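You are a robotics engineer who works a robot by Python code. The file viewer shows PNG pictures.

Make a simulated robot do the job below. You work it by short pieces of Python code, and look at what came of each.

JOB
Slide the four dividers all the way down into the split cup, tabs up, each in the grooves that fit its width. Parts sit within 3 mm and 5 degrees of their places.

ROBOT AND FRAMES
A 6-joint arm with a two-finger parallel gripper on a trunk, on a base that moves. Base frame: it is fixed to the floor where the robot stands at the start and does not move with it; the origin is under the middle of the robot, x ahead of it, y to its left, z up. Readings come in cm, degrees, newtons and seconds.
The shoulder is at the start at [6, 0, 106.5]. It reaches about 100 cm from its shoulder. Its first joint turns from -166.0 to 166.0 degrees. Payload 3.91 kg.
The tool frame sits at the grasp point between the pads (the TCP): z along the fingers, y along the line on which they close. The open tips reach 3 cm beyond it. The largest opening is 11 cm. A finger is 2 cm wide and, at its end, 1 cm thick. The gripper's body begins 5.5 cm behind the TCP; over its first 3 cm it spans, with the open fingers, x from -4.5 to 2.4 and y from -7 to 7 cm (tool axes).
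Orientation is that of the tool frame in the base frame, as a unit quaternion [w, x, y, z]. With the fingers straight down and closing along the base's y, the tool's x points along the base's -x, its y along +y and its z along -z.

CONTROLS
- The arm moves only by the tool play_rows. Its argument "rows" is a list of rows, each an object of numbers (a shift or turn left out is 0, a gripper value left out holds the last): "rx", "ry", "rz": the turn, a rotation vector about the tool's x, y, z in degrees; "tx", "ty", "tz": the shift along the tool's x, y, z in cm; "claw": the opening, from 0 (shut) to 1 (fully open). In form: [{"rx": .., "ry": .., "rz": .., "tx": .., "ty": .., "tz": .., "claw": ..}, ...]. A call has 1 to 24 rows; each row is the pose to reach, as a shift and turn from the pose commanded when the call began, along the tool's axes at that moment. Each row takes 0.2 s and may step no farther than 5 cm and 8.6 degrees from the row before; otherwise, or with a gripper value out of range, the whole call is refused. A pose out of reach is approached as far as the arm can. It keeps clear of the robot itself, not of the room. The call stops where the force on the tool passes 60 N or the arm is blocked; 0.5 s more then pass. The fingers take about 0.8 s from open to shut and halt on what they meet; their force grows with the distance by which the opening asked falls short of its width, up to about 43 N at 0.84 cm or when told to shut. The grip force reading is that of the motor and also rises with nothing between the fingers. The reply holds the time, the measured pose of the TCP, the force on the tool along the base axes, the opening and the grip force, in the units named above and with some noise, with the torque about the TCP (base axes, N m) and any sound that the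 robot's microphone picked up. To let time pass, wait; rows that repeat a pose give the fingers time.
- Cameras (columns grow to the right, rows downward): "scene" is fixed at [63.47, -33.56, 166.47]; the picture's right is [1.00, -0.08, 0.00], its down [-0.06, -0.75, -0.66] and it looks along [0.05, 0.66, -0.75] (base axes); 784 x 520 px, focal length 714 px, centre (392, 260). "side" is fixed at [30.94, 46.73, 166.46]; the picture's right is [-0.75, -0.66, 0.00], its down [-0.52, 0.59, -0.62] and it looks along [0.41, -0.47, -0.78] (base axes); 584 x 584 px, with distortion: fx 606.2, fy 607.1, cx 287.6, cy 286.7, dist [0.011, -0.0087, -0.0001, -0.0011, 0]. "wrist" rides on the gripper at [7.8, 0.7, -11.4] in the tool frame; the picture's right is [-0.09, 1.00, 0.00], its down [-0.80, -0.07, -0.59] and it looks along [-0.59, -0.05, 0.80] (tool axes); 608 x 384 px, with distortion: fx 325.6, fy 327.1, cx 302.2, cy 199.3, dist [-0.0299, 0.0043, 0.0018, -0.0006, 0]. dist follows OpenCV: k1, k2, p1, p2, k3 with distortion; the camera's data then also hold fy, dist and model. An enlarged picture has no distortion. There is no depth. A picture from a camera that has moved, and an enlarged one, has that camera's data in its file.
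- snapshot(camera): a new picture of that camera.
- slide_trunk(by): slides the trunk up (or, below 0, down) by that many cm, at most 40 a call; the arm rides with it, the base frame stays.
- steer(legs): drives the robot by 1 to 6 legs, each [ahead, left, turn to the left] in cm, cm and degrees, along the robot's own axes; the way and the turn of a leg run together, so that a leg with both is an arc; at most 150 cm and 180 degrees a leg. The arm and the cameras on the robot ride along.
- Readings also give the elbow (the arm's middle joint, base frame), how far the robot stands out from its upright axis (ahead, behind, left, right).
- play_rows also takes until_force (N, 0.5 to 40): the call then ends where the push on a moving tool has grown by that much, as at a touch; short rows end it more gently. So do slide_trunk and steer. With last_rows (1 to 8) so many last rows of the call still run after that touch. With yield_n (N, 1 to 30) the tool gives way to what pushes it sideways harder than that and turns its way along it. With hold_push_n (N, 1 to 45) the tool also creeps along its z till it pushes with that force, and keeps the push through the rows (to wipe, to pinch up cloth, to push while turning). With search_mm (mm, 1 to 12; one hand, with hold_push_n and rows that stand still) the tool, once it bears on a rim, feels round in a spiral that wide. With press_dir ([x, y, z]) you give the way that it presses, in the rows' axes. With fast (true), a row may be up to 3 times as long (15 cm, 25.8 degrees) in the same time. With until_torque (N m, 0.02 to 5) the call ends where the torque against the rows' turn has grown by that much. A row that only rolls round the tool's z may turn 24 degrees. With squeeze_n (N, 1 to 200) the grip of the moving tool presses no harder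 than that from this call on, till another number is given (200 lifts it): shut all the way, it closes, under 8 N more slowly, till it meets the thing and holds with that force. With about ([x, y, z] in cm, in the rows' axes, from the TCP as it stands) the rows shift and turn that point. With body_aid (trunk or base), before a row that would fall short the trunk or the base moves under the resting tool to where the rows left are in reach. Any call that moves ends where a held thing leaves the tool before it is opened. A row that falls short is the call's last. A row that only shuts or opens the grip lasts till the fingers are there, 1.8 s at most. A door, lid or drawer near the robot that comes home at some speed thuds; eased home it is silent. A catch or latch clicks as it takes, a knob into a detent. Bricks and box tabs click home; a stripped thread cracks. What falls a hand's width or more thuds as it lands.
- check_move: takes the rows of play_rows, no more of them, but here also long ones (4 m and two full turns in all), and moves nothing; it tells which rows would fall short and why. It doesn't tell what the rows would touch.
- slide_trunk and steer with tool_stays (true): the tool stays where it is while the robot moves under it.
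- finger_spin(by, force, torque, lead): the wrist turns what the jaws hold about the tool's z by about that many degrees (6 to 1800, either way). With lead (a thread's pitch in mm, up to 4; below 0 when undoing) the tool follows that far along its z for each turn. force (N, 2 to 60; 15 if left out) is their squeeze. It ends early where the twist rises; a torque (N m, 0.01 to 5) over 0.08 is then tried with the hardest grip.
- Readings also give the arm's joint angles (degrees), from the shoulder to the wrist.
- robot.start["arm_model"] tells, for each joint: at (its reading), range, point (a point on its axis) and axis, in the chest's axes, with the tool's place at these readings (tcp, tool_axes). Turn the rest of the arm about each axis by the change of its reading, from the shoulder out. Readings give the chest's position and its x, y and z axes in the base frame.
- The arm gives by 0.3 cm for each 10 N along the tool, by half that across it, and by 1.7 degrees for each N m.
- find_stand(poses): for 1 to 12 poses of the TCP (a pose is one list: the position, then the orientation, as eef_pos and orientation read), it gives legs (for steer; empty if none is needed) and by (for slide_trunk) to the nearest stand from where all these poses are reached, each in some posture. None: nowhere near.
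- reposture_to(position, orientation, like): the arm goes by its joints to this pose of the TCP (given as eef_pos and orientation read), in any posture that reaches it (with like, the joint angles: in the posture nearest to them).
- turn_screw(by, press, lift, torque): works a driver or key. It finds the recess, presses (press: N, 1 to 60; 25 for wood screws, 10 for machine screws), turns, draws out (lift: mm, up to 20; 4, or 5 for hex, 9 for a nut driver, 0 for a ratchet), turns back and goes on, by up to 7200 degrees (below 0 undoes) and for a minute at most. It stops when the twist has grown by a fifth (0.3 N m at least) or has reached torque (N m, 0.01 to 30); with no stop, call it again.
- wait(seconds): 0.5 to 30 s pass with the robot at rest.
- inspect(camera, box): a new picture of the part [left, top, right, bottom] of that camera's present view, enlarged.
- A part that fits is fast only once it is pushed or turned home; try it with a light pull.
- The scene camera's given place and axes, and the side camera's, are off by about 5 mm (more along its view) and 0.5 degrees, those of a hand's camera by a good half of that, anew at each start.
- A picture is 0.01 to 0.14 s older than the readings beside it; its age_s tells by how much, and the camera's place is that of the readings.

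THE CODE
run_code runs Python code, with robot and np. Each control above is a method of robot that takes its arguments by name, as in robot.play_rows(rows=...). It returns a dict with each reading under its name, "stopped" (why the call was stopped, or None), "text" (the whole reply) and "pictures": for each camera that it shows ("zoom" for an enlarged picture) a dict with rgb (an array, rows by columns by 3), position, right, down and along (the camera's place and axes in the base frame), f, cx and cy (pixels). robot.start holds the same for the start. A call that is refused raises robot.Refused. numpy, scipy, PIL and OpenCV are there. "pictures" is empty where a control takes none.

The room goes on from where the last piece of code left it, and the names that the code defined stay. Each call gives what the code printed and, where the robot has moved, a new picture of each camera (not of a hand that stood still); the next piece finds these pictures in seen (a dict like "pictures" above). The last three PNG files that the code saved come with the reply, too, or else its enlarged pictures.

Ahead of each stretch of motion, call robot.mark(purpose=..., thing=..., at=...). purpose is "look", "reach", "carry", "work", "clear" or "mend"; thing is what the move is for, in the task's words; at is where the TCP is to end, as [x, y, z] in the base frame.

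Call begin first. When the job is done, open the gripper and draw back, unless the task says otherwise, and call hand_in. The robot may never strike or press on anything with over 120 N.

Request:
begin()

```text
The code runs in /workdir/runs/start0.
time_s: 0.0
eef_pos: [43.32, -11.48, 111.08]
orientation: [-0.001, 0.0, 1.0, -0.001]
force: [0.2, 0.2, -0.4]
wrist_torque: [-0.02, 0.05, 0.05]
opening: 10.97
gripper_force: 0.1
joint angles: [7.4, 15.7, 0.0, 95.5, 0.0, 68.9, -7.4]
elbow: [12.91, -0.6, 149.48]
trunk travel left (down, up): [-48.0, 6.0]
robot x, y, heading: [0.37, 0.32, -0.2]
stands out: [48.7, 28.0, 28.0, 28.0]
chest position: [0.04, 0.14, 106.48]
chest axes: [[1.0, 0.0, -0.0005], [0.0, 1.0, 0.0002], [0.0005, -0.0002, 1.0]]
at 0 s; pictures: scene, wrist, side
```

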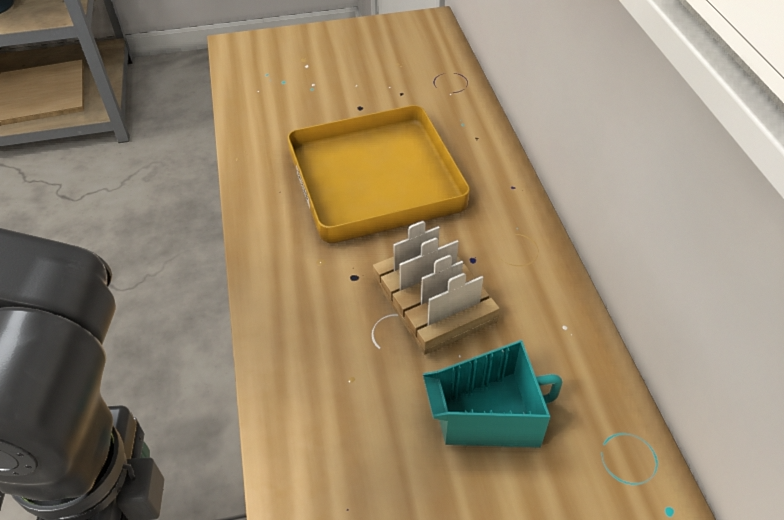

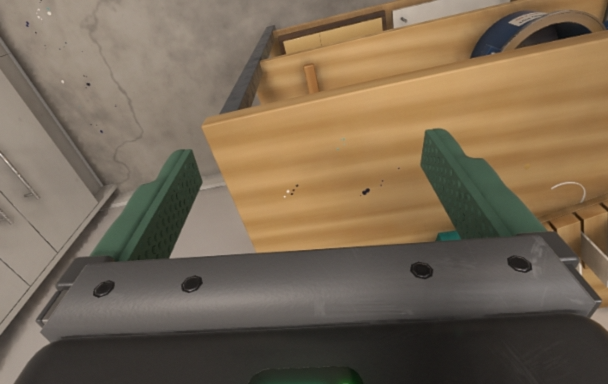

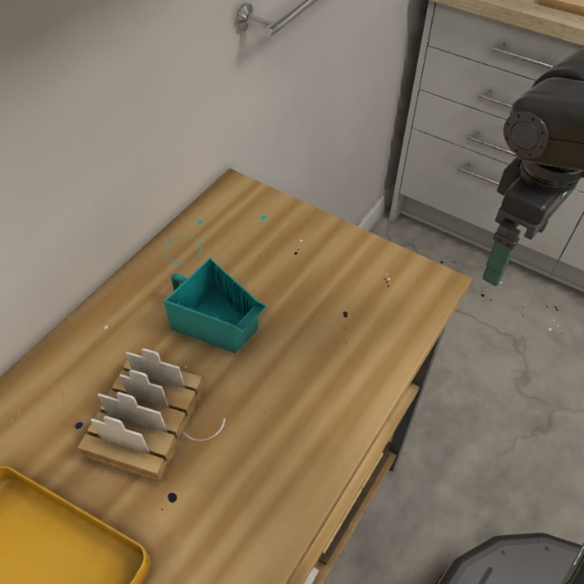

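```python
import json
print({k:v for k,v in robot.start.items() if k not in('pictures',)})
for c,p in robot.start['pictures'].items():
    print(c,{k:v for k,v in p.items() if k!='rgb'})
from PIL import Image
def sv(p,name):
    Image.fromarray(np.asarray(p['rgb']).astype(np.uint8)).save(name)
Z={}
Z['sc_cup']=robot.inspect(camera='scene',box=[410,325,580,460])['pictures']['zoom']
Z['sc_rack']=robot.inspect(camera='scene',box=[360,210,520,360])['pictures']['zoom']
Z['si_cup']=robot.inspect(camera='side',box=[155,245,275,365])['pictures']['zoom']
for k,p in Z.items():
    print(k,p['rgb'].shape,{kk:v for kk,v in p.items() if kk!='rgb'}); sv(p,k+'.png')
```

```text
{'stopped': None, 'text': 'time_s: 0.0\neef_pos: [43.32, -11.48, 111.08]\norientation: [-0.001, 0.0, 1.0, -0.001]\nforce: [0.2, 0.2, -0.4]\nwrist_torque: [-0.02, 0.05, 0.05]\nopening: 10.97\ngripper_force: 0.1\njoint angles: [7.4, 15.7, 0.0, 95.5, 0.0, 68.9, -7.4]\nelbow: [12.91, -0.6, 149.48]\ntrunk travel left (down, up): [-48.0, 6.0]\nrobot x, y, heading: [0.37, 0.32, -0.2]\nstands out: [48.7, 28.0, 28.0, 28.0]\nchest position: [0.04, 0.14, 106.48]\nchest axes: [[1.0, 0.0, -0.0005], [0.0, 1.0, 0.0002], [0.0005, -0.0002, 1.0]]', 'time_s': 0.0, 'eef_pos': [43.32, -11.48, 111.08], 'orientation': [-0.001, 0.0, 1.0, -0.001], 'force': [0.2, 0.2, -0.4], 'wrist_torque': [-0.02, 0.05, 0.05], 'opening': 10.97, 'gripper_force': 0.1, 'joint angles': [7.4, 15.7, 0.0, 95.5, 0.0, 68.9, -7.4], 'elbow': [12.91, -0.6, 149.48], 'trunk travel left (down, up)': [-48.0, 6.0], 'robot x, y, heading': [0.37, 0.32, -0.2], 'stands out': [48.7, 28.0, 28.0, 28.0], 'chest position': [0.04, 0.14, 106.48], 'chest axes': [[1.0, 0.0, -0.0005], [0.0, 1.0, 0.0002], [0.0005, -0.0002, 1.0]], 'arm_model': {'at': [7.41, 15.68, 0.0, 95.46, 0.01, 68.86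, -7.43], 'range': [[-164.0, 164.0], [-84.0, 118.0], [0.0, 0.0], [2.0, 152.0], [-164.0, 164.0], [-115.0, 115.0], [-172.0, 172.0]], 'point': [[5.95, 0.02, -17.98], [5.94, 0.02, 0.02], [9.39, -0.42, 12.44], [12.67, -0.85, 42.77], [21.54, -2.0, 33.96], [43.35, -11.4, 25.14], [43.35, -11.4, 18.14]], 'axis': [[0.0005, -0.0002, -1.0], [0.1289, 0.9917, -0.0001], [0.0, 0.0, 0.0], [0.1289, 0.9917, -0.0001], [0.9251, -0.1203, -0.3601], [0.129, 0.9916, 0.0], [0.0006, 0.0, -1.0]], 'slides': [False, False, False, False, False, False, False], 'tcp': [43.36, -11.4, 4.64], 'tool_axes': [[-1.0, -0.0003, -0.0006], [-0.0003, 1.0, 0.0], [0.0006, 0.0, -1.0]]}}
scene {'position': array([ 63.47, -33.56, 166.47]), 'right': array([ 0.9967, -0.0813,  0.    ]), 'down': array([-0.0611, -0.7489, -0.6598]), 'along': array([ 0.0536,  0.6576, -0.7514]), 'f': 714.3, 'cx': 392.0, 'cy': 260.0, 'age_s': 0.076}
wrist {'position': array([ 35.61, -10.69, 122.33]), 'right': array([0.0879, 0.9961, 0.0014]), 'down': array([ 0.8014, -0.0716,  0.5938]), 'along': array([ 0.5916, -0.0511, -0.8046]), 'f': 325.6, 'cx': 302.2, 'cy': 199.3, 'fy': 327.1, 'dist': array([-0.0299,  0.0043,  0.0018, -0.0006,  0.    ]), 'model': 'radial', 'age_s': 0.08}
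side {'position': array([ 30.94,  46.73, 166.46]), 'right': array([-0.7538, -0.6571,  0.    ]), 'down': array([-0.515 ,  0.5909, -0.621 ]), 'along': array([ 0.4081, -0.4682, -0.7838]), 'f': 606.2, 'cx': 287.6, 'cy': 286.7, 'fy': 607.1, 'dist': array([ 0.011 , -0.0087, -0.0001, -0.0011,  0.    ]), 'model': 'radial', 'age_s': 0.068}
sc_cup (520, 784, 3) {'position': array([ 63.47, -33.56, 166.47]), 'right': array([ 0.9967, -0.0813,  0.    ]), 'down': array([-0.0611, -0.7489, -0.6598]), 'along': array([ 0.0536,  0.6576, -0.7514]), 'f': 2751.5, 'cx': -4.7, 'cy': -250.4, 'age_s': 0.076}
sc_rack (520, 784, 3) {'position': array([ 63.47, -33.56, 166.47]), 'right': array([ 0.9967, -0.0813,  0.    ]), 'down': array([-0.0611, -0.7489, -0.6598]), 'along': array([ 0.0536,  0.6576, -0.7514]), 'f': 2476.4, 'cx': 225.6, 'cy': 173.3, 'age_s': 0.076}
si_cup (584, 584, 3) {'position': array([ 30.94,  46.73, 166.46]), 'right': array([-0.7538, -0.6571,  0.    ]), 'down': array([-0.515 ,  0.5909, -0.621 ]), 'along': array([ 0.4081, -0.4682, -0.7838]), 'f': 2954.4, 'cx': 645.4, 'cy': 202.9, 'age_s': 0.068}
at 0 s; pictures: sc_cup.png, sc_rack.png, si_cup.png
```

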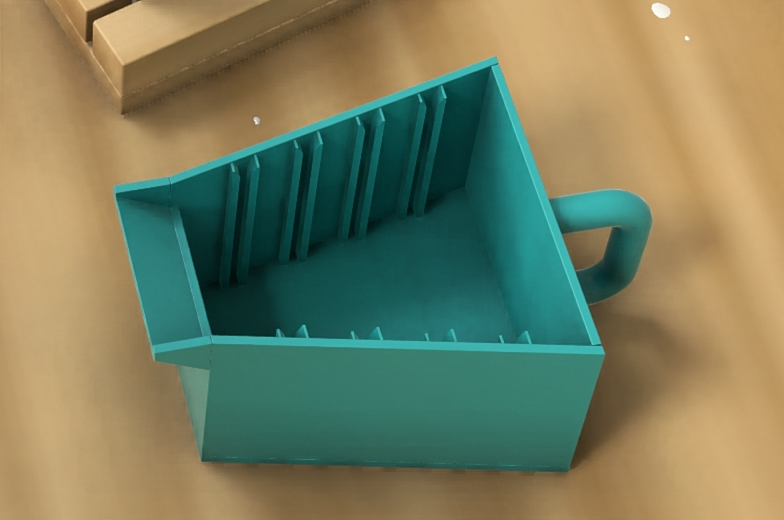

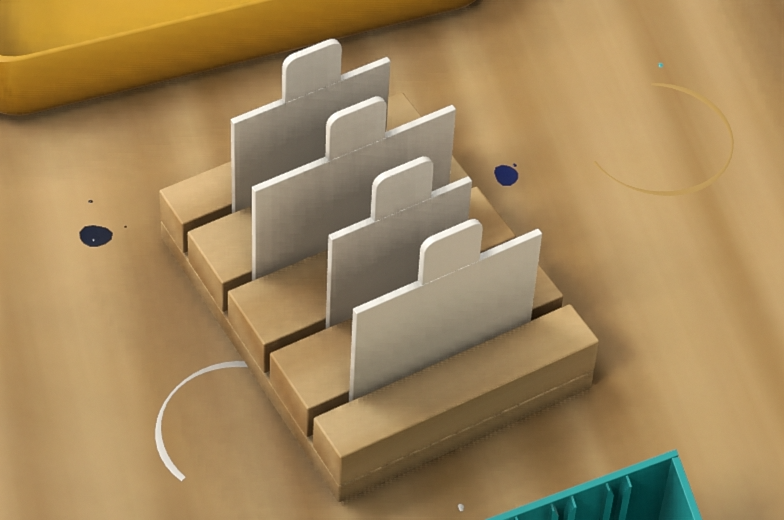

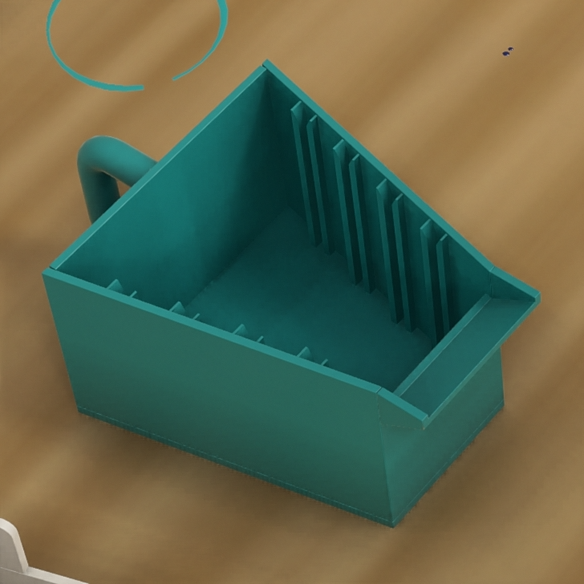

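```python
Z['si_rack']=robot.inspect(camera='side',box=[70,340,210,480])['pictures']['zoom']
Z['si_rack2']=robot.inspect(camera='side',box=[82,345,192,455])['pictures']['zoom']
Z['sc_rack2']=robot.inspect(camera='scene',box=[360,217,520,327])['pictures']['zoom']
def up(p,name,s=2):
    im=Image.fromarray(np.asarray(p['rgb']).astype(np.uint8)); im.resize((im.width*s,im.height*s),Image.BICUBIC).save(name)
for k in ['si_rack','si_rack2','sc_rack2']:
    p=Z[k];print(k,p['rgb'].shape,{kk:v for kk,v in p.items() if kk in('f','cx','cy')}); up(p,k+'.png')
```

```text
si_rack (584, 584, 3) {'f': 2534.9, 'cx': 907.4, 'cy': -222.1}
si_rack2 (584, 584, 3) {'f': 3225.9, 'cx': 1091.6, 'cy': -309.3}
sc_rack2 (520, 784, 3) {'f': 3376.9, 'cx': 165.1, 'cy': 203.3}
at 0 s; pictures: si_rack.png, si_rack2.png, sc_rack2.png
```

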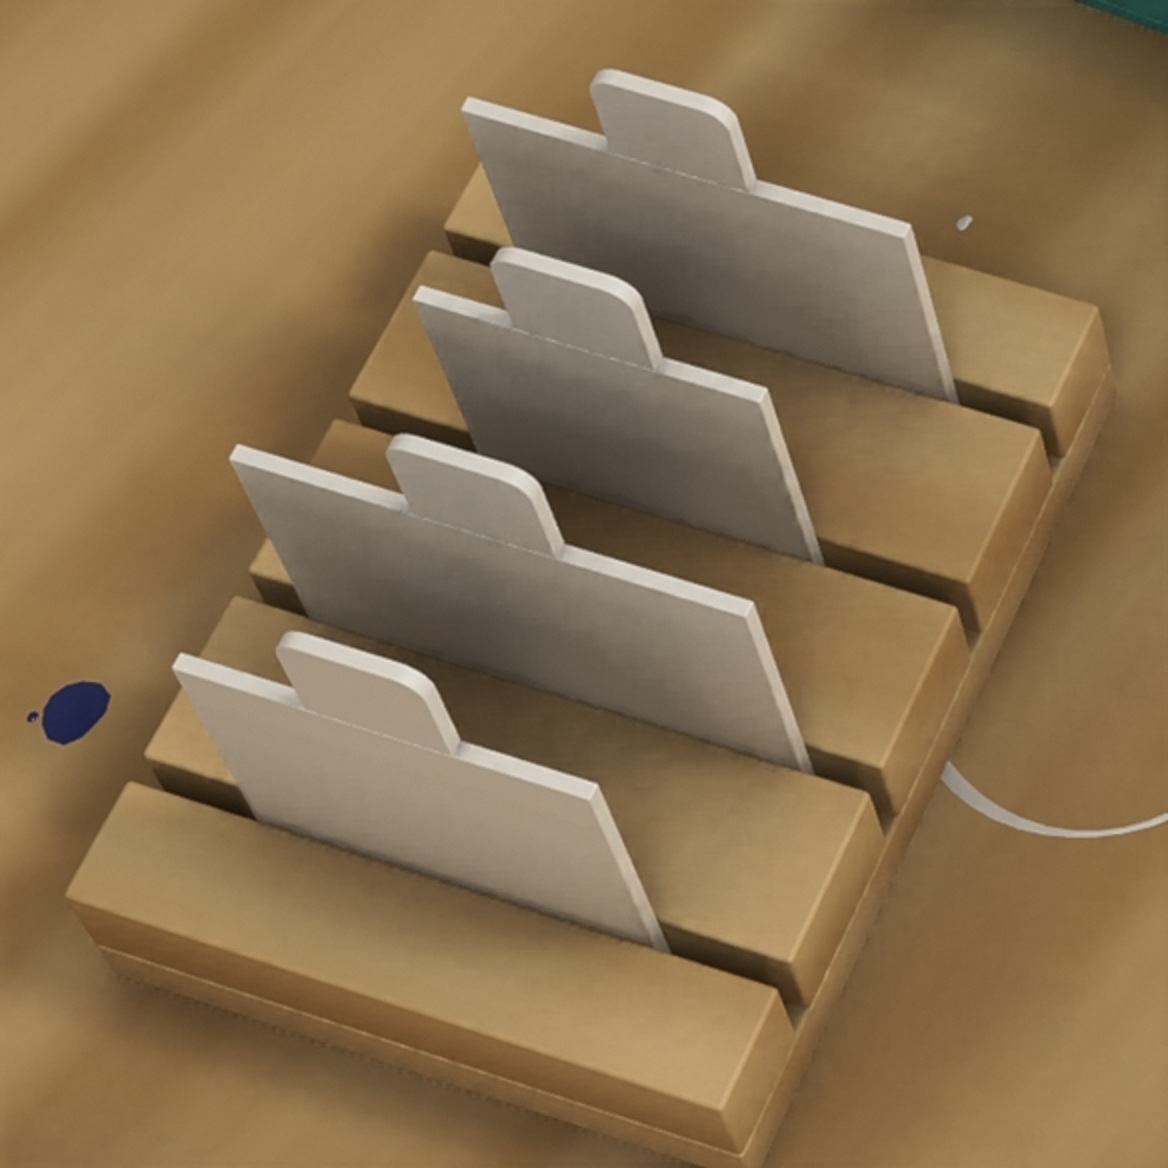

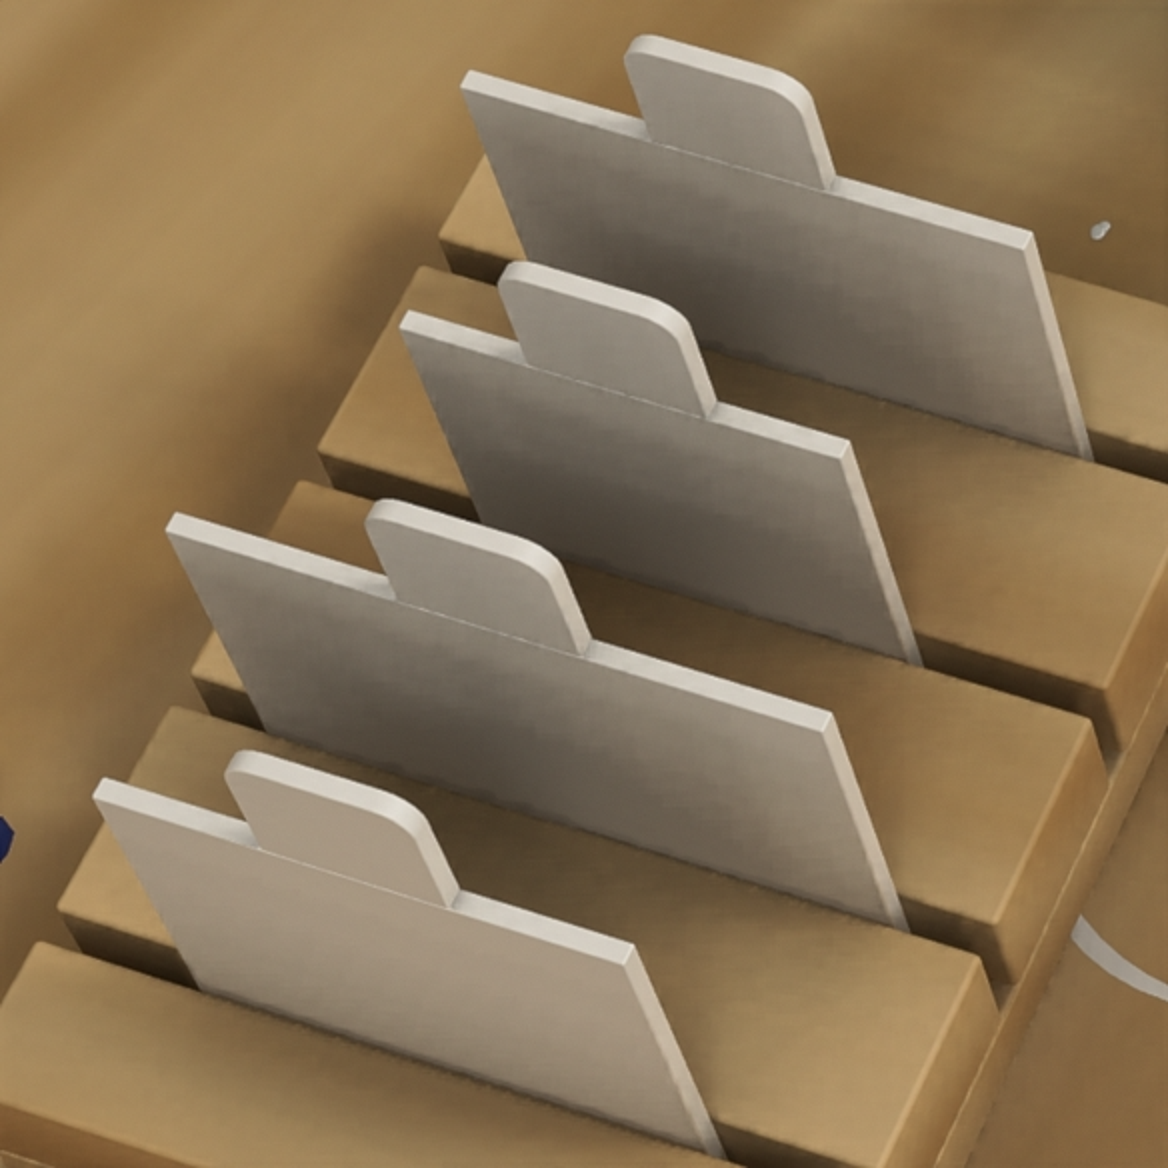

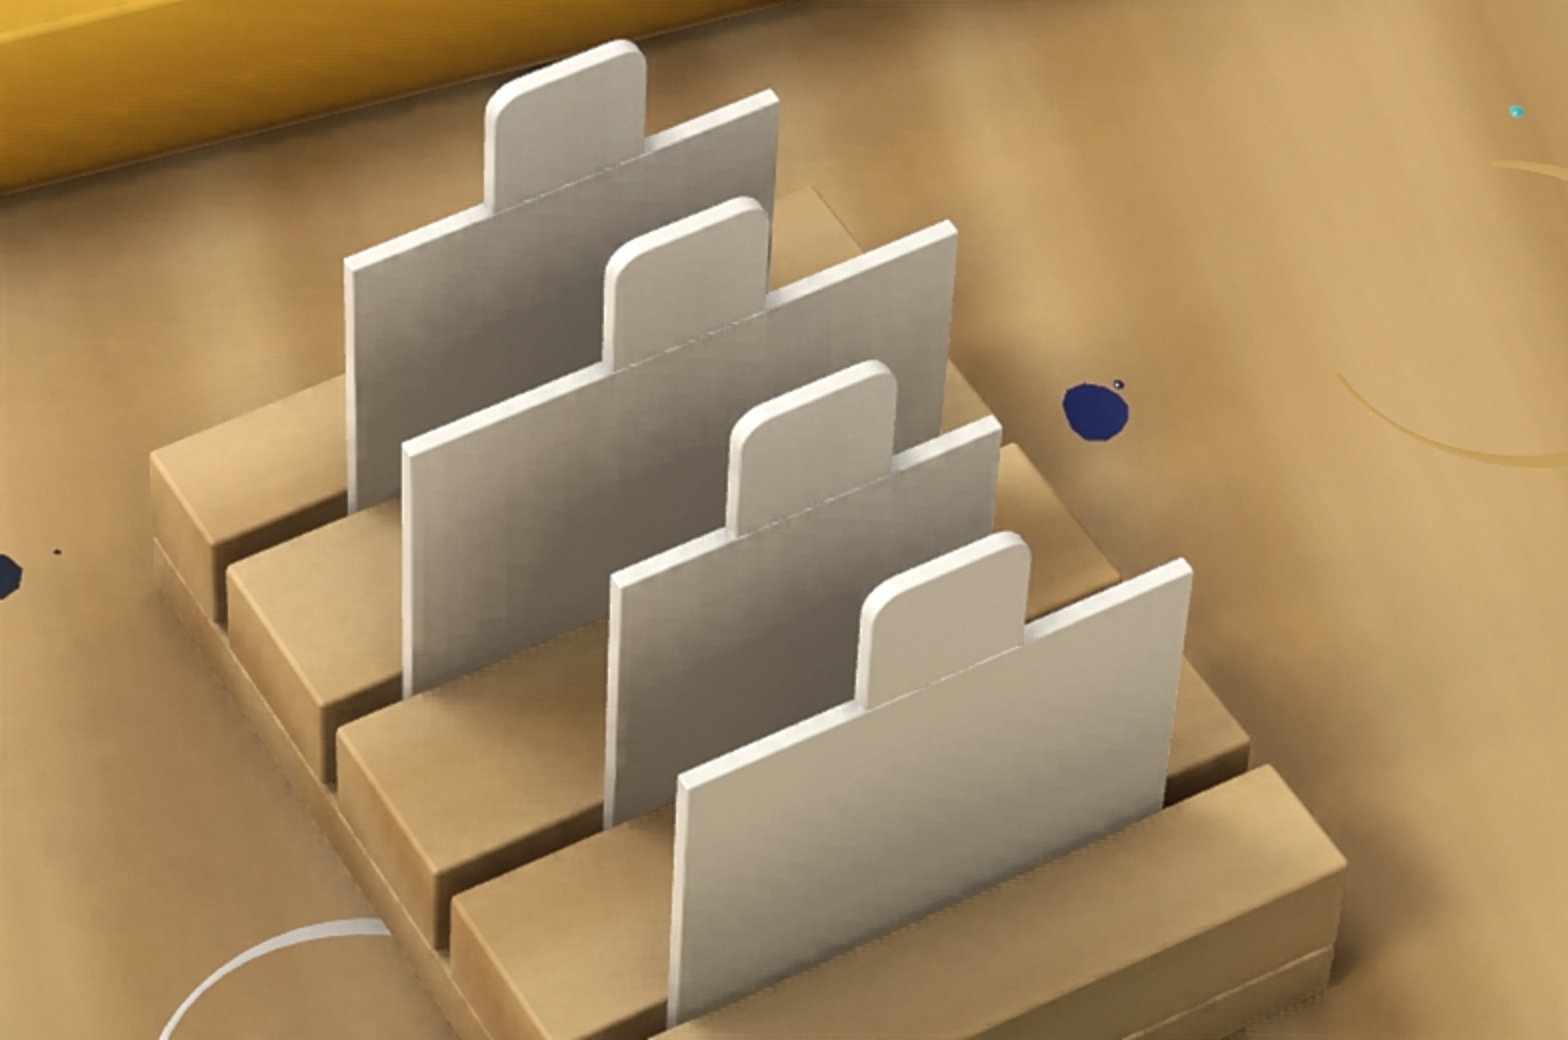

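```python
import cv2
from scipy.spatial.transform import Rotation as Rot
from scipy.optimize import least_squares
def ray(p,u,v,s=1):
    # u,v in s-times upsampled image (continuous coords)
    u=u/s; v=v/s
    x=(u-p['cx'])/p['f']; y=(v-p['cy'])/p.get('fy',p['f'])
    if 'dist' in p and p['dist'] is not None:
        K=np.array([[p['f'],0,p['cx']],[0,p.get('fy',p['f']),p['cy']],[0,0,1]])
        x,y=cv2.undistortPoints(np.array([[[u,v]]],float),K,np.array(p['dist']))[0,0]
    d=np.array(p['along'])+x*np.array(p['right'])+y*np.array(p['down'])
    return np.array(p['position'],float),d/np.linalg.norm(d)
def tri(rs):
    A=np.zeros((3,3));b=np.zeros(3)
    for o,d in rs:
        M=np.eye(3)-np.outer(d,d);A+=M;b+=M@o
    X=np.linalg.solve(A,b)
    return X,[np.linalg.norm(np.cross(X-o,d)) for o,d in rs]
sc={'0m':(683.5,782),'0p':(1188.5,564.5),'1m':(616,580.5),'1p':(997.5,421.5),'2m':(406.5,449.5),'2p':(953.5,226),'3m':(349,265),'3p':(775,95)}
si={'0m':(1029,240.5),'0p':(465,79),'1m':(845,449.5),'1p':(405,319.5),'2m':(828.5,722.5),'2p':(170.5,522),'3m':(630.5,954.5),'3p':(98.5,787.5)}
P={}
np.set_printoptions(precision=3,suppress=True,linewidth=160)
for k in sc:
    P[k],e=tri([ray(Z['sc_rack2'],*sc[k],2),ray(Z['si_rack2'],*si[k],2)]);print(k,P[k],np.round(e,3))
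for i in '0123':
    d=P[i+'p']-P[i+'m'];print(i,(P[i+'p']+P[i+'m'])/2,np.linalg.norm(d),np.degrees(np.arctan2(d[1],d[0])))
Z['sc_cup2']=robot.inspect(camera='scene',box=[410,337,578,449])['pictures']['zoom']
Z['si_cup2']=robot.inspect(camera='side',box=[160,252,270,362])['pictures']['zoom']
up(Z['sc_cup2'],'a.png');up(Z['si_cup2'],'b.png')
```

```text
0m [72.407 23.595 92.222] [0.77 0.77]
0p [80.062 26.877 92.231] [0.77 0.77]
1m [71.881 27.303 92.214] [0.761 0.761]
1p [77.746 29.808 92.211] [0.768 0.768]
2m [69.12  30.046 92.178] [0.764 0.764]
2p [77.674 33.716 92.197] [0.756 0.756]
3m [68.598 33.745 92.158] [0.76 0.76]
3p [75.362 36.652 92.176] [0.753 0.753]
0 [76.234 25.236 92.226] 8.32828707797648 23.20511545023922
1 [74.814 28.556 92.213] 6.377249619644734 23.132665360453913
2 [73.397 31.881 92.187] 9.30806507032951 23.22265733799593
3 [71.98  35.199 92.167] 7.362244153614512 23.261566105604626
at 0 s; pictures: a.png, b.png
```

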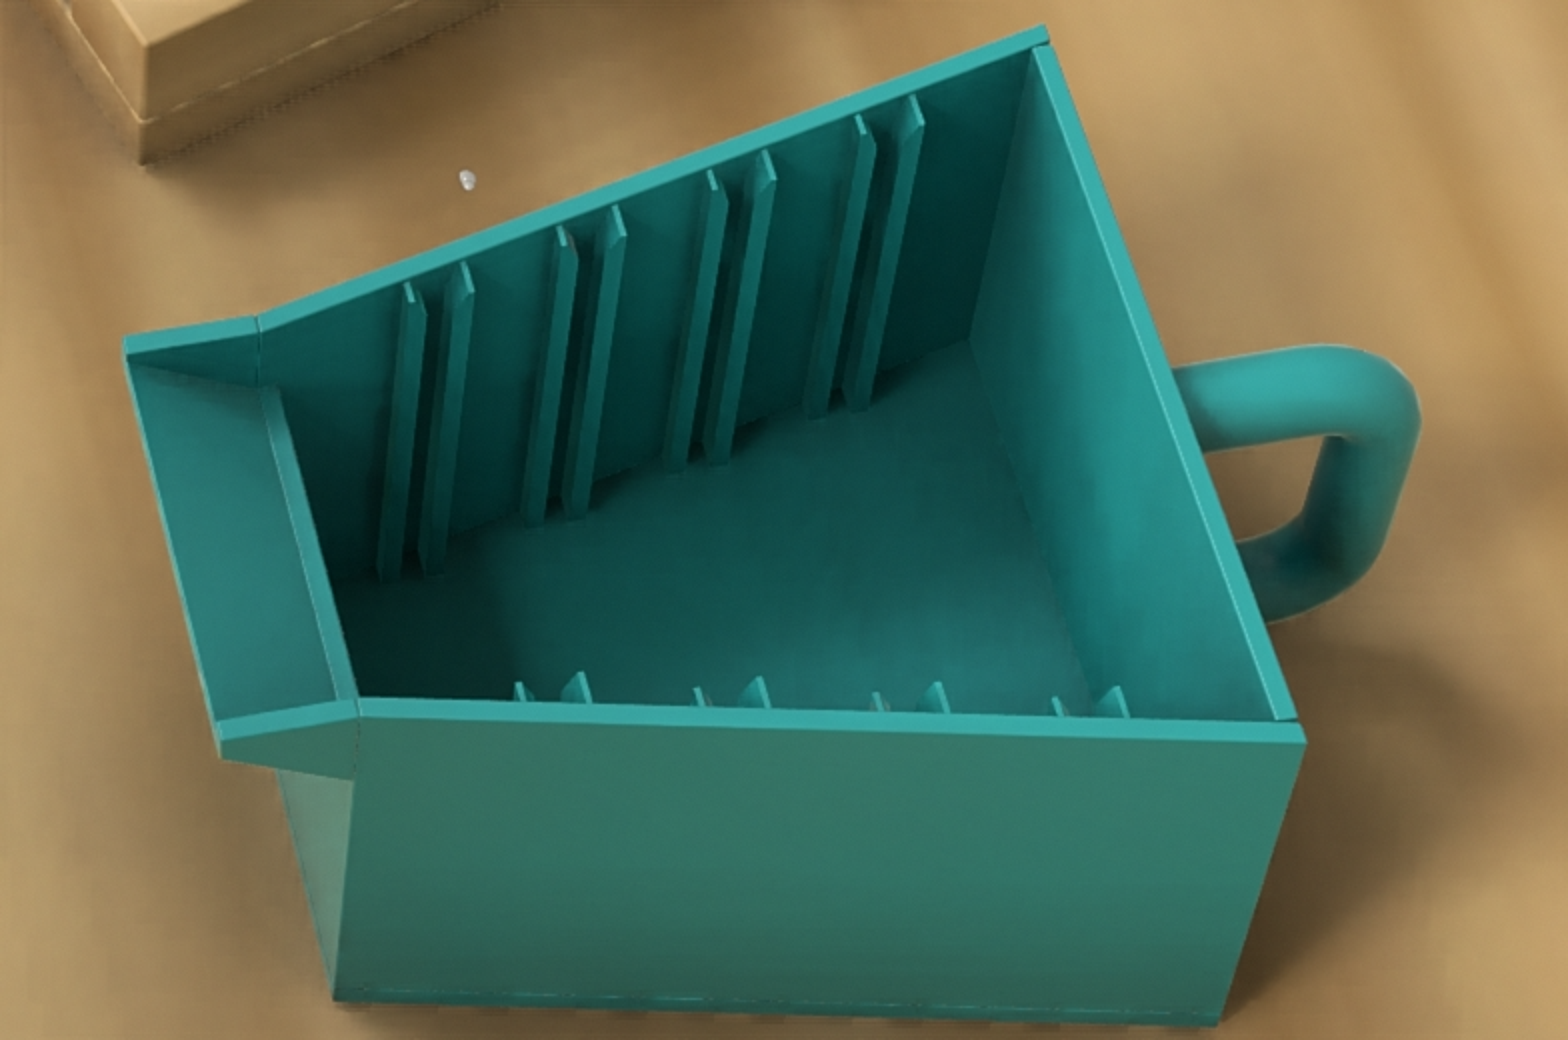

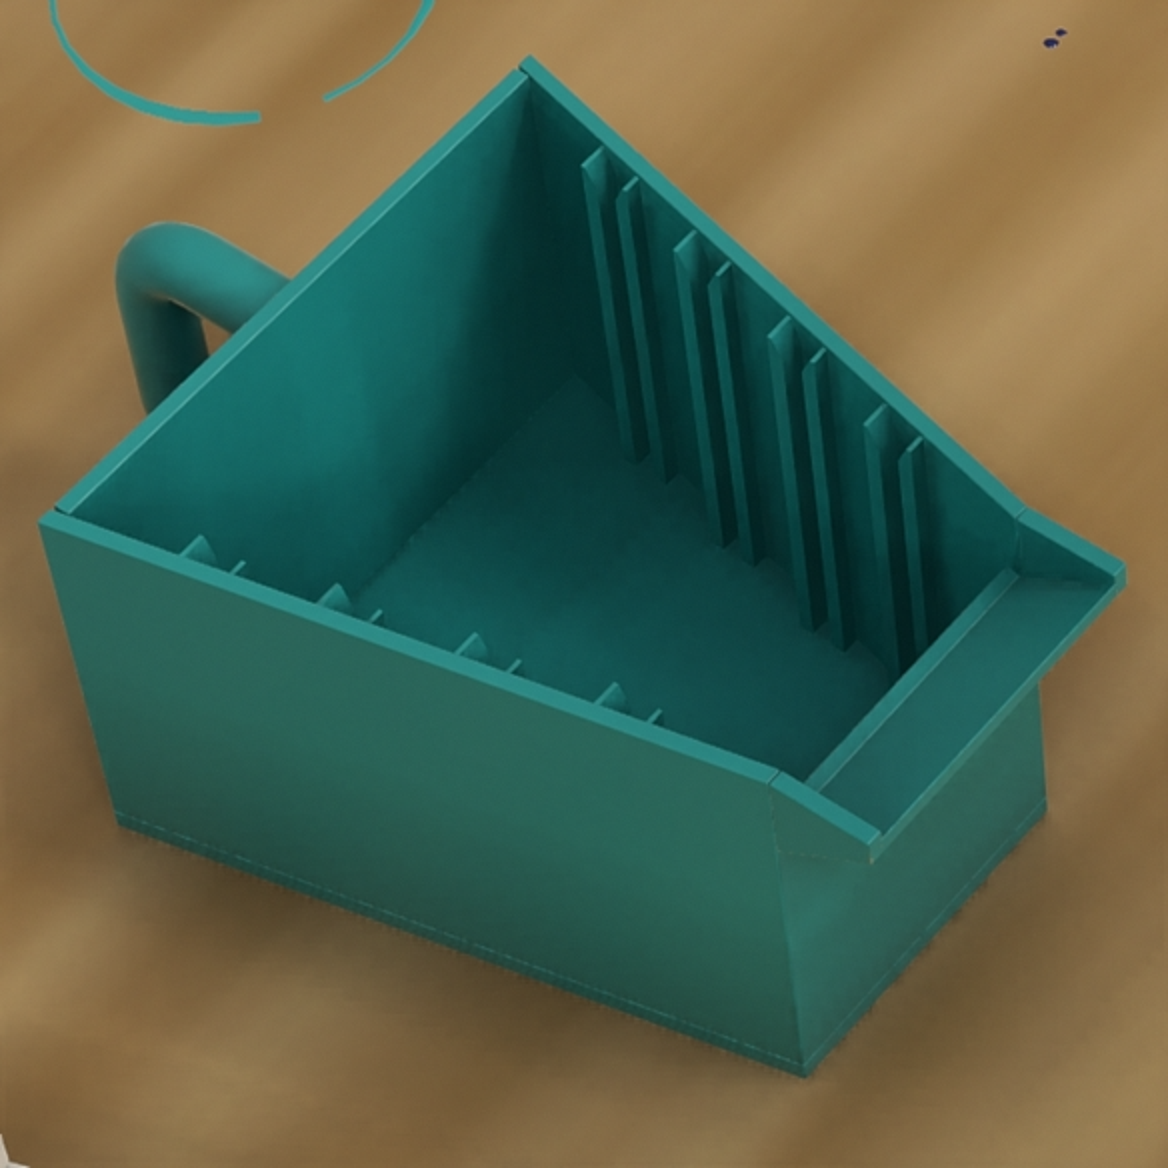

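```python
cs={'A':(1044,25),'B':(1306,743),'C':(358,715),'D':(256,316),'C0':(333,1001),'E':(124,338),'F':(220,740),
'p1':(412,305),'p2':(471,293),'p3':(565,247),'p4':(624,236),'p5':(716,191),'p6':(774,180),'p7':(865,136),'p8':(922,126),
'm1':(518,683),'m2':(582,673),'m3':(697,688),'m4':(760,677),'m5':(875,693),'m6':(939,682),'m7':(1056,698),'m8':(1119,686)}
ci={'A':(39,522),'B':(530,55),'C':(1025,507),'D':(771,783),'C0':(1047,810),'E':(871,846),'F':(1126,566),
'm8':(583,166),'m7':(623,191),'m6':(676,250),'m5':(716,277),'m4':(769,337),'m3':(811,364),'m2':(865,425),'m1':(907,452),
'p8':(201,536),'p7':(243,562),'p6':(338,584),'p5':(381,611),'p4':(475,634),'p3':(520,660),'p2':(616,683),'p1':(660,710)}
for k in cs:
    P[k],e=tri([ray(Z['sc_cup2'],*cs[k],2),ray(Z['si_cup2'],*ci[k],2)]);print(k,P[k],np.round(e,3))
Z['si_g0']=robot.inspect(camera='side',box=[455,195,555,295])['pictures']['zoom']
Z['w0a']=robot.inspect(camera='wrist',box=[150,100,390,252])['pictures']['zoom']
Z['w0b']=robot.inspect(camera='wrist',box=[368,100,608,252])['pictures']['zoom']
up(Z['si_g0'],'a.png');up(Z['w0a'],'b.png');up(Z['w0b'],'c.png')
```

```text
A [83.46  16.793 91.468] [0.786 0.786]
B [84.529  5.738 91.491] [0.79 0.79]
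C [72.734  7.171 91.448] [0.758 0.758]
D [72.152 13.12  91.428] [0.789 0.789]
C0 [72.791  7.172 83.618] [0.832 0.832]
E [70.37  12.956 91.381] [0.799 0.799]
F [70.938  6.984 91.401] [0.78 0.78]
p1 [74.271 13.193 91.322] [0.763 0.763]
p2 [75.068 13.285 91.36 ] [0.767 0.767]
p3 [76.417 13.894 91.348] [0.774 0.774]
p4 [77.231 13.996 91.356] [0.77 0.77]
p5 [78.57  14.595 91.35 ] [0.778 0.778]
p6 [79.371 14.681 91.386] [0.776 0.776]
p7 [80.728 15.295 91.354] [0.774 0.774]
p8 [81.525 15.379 91.373] [0.77 0.77]
m1 [74.82   7.502 91.338] [0.772 0.772]
m2 [75.637  7.554 91.363] [0.784 0.784]
m3 [77.06   7.232 91.341] [0.785 0.785]
m4 [77.872  7.293 91.386] [0.788 0.788]
m5 [79.297  6.965 91.358] [0.78 0.78]
m6 [80.108  7.013 91.413] [0.795 0.795]
m7 [81.557  6.689 91.377] [0.787 0.787]
m8 [82.361  6.758 91.42 ] [0.801 0.801]
at 0 s; pictures: a.png, b.png, c.png
```

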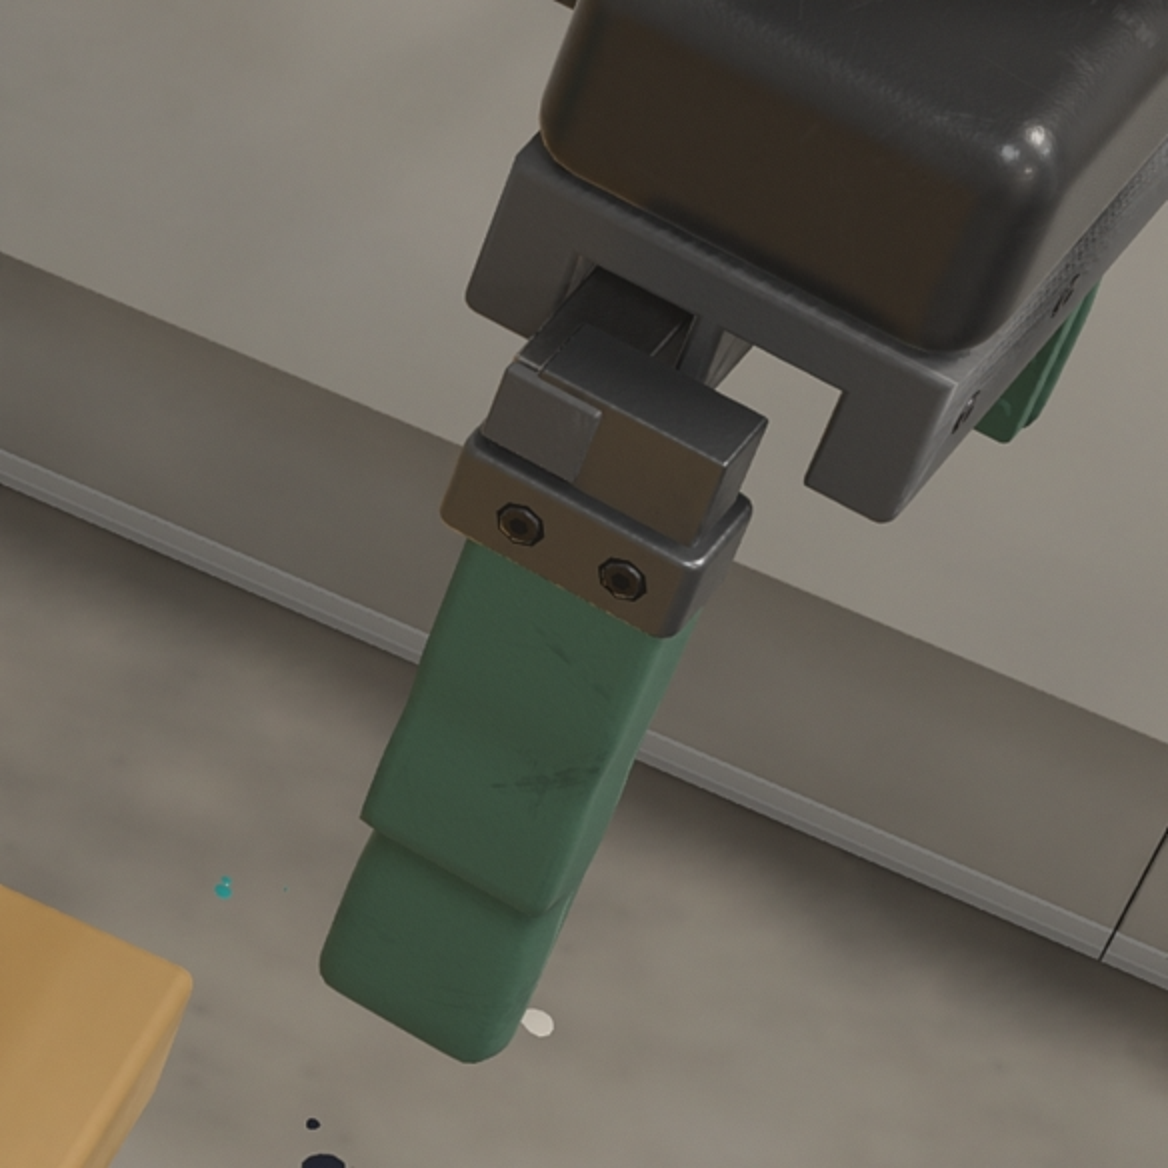

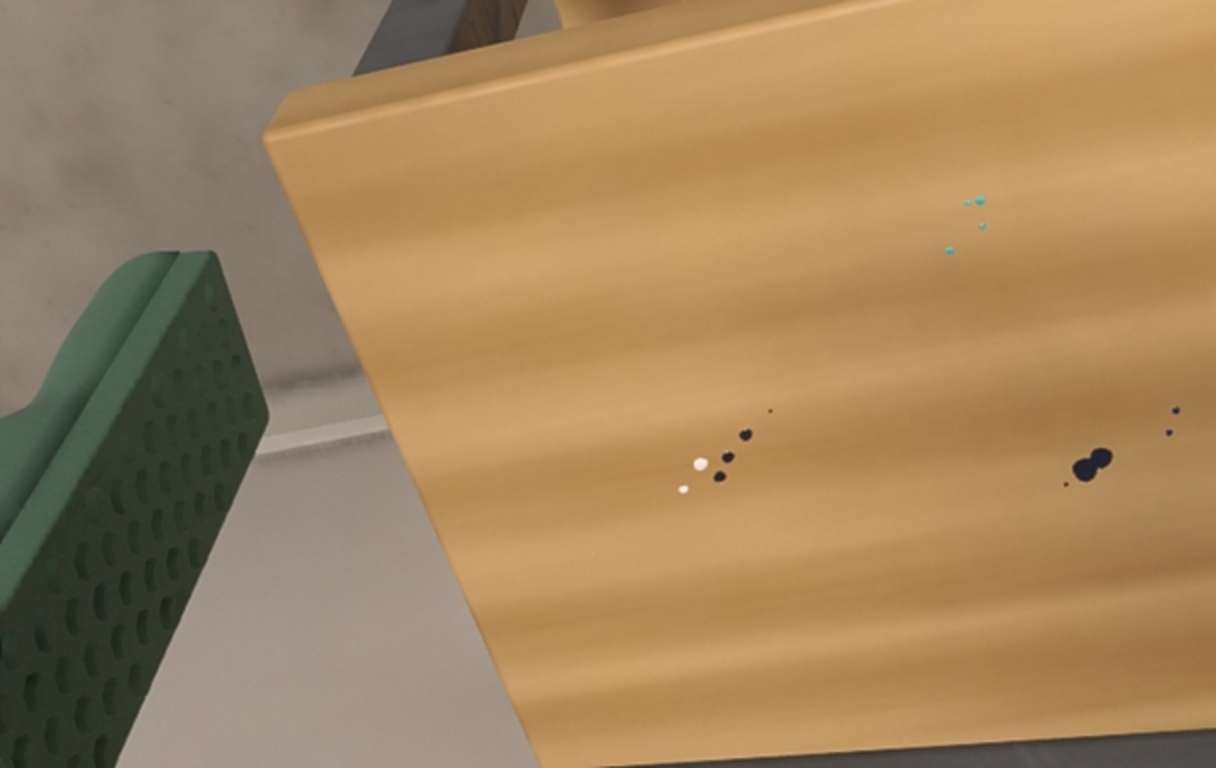

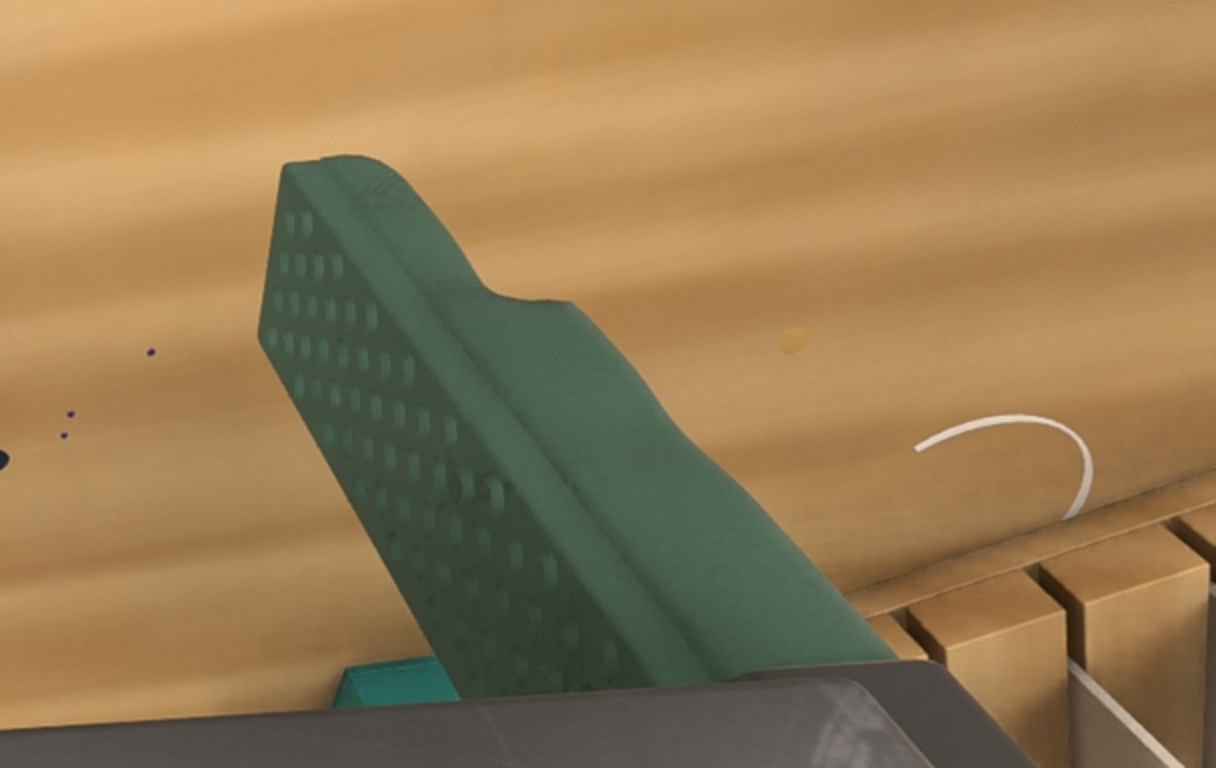

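```python
Z['si_sp']=robot.inspect(camera='side',box=[315,255,425,365])['pictures']['zoom']
Z['sc_sp']=robot.inspect(camera='scene',box=[300,250,480,400])['pictures']['zoom']
Z['si_sp2']=robot.inspect(camera='side',box=[140,390,280,530])['pictures']['zoom']
up(Z['si_sp'],'a.png');up(Z['sc_sp'],'b.png');up(Z['si_sp2'],'c.png')
def Ryaw(a):
    return Rot.from_euler('z',a,degrees=True)*Rot.from_matrix(np.diag([-1.,1,-1]))
def q_of(R):
    x,y,z,w=R.as_quat();return [w,x,y,z]
def R_of(q): return Rot.from_quat([q[1],q[2],q[3],q[0]])
poses=[]
for c in [(76.2,25.2),(72,35.2)]:
    for z in (95.5,106): poses.append([*c,z]+q_of(Ryaw(23.2)))
for c in [(75,10.4),(81.5,11)]:
    for z in (94,106): poses.append([*c,z]+q_of(Ryaw(95.6)))
print(robot.find_stand(poses=poses))
for p in poses: print(p[:3],robot.find_stand(poses=[p])['text'])
for c in [(75,10.4),(81.5,11)]:
    for z in (94,106): print(c,z,robot.find_stand(poses=[[*c,z]+q_of(Ryaw(-84.4))])['text'])
def onz(r,z): o,d=r; return o+d*(z-o[2])/d[2]
S=robot.start['pictures']
for uv in [(208,36),(246,518),(449,7),(715,518)]: print(onz(ray(S['scene'],*uv),83.6))
for uv in [(471,280),(230,168),(290,580)]: print(onz(ray(S['side'],*uv),83.6))
```

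```text
{'stopped': None, 'text': 'legs: [[15.0, 7.5, 0.0]]\nby: 0.0', 'legs': [[15.0, 7.5, 0.0]], 'by': 0.0, 'pictures': {}}
[76.2, 25.2, 95.5] legs: [[15.0, 0.0, 0.0]]
by: 0.0
[76.2, 25.2, 106] legs: [[15.0, 7.5, 0.0]]
by: 0.0
[72, 35.2, 95.5] legs: [[15.0, 0.0, 0.0]]
by: 0.0
[72, 35.2, 106] legs: [[15.0, 7.5, 0.0]]
by: 0.0
[75, 10.4, 94] legs: [[7.5, 0.0, 0.0]]
by: 0.0
[75, 10.4, 106] legs: [[15.0, 0.0, 0.0]]
by: 0.0
[81.5, 11, 94] legs: [[15.0, 0.0, 0.0]]
by: 0.0
[81.5, 11, 106] legs: [[15.0, 7.5, 0.0]]
by: 0.0
(75, 10.4) 94 legs: [[7.5, 0.0, 0.0]]
by: 0.0
(75, 10.4) 106 legs: [[15.0, 0.0, 0.0]]
by: 0.0
(81.5, 11) 94 legs: [[15.0, 0.0, 0.0]]
by: 0.0
(81.5, 11) 106 legs: [[15.0, 7.5, 0.0]]
by: 0.0
[ 35.468 105.456  83.6  ]
[49.052  0.244 83.6  ]
[ 88.245 113.125  83.6  ]
[103.848  -4.226  83.6  ]
[ 50.745 -25.1    83.6  ]
[103.515 -18.471  83.6  ]
[42.919 32.499 83.6  ]
at 0 s; pictures: scene, wrist, side, a.png, b.png, c.png
```

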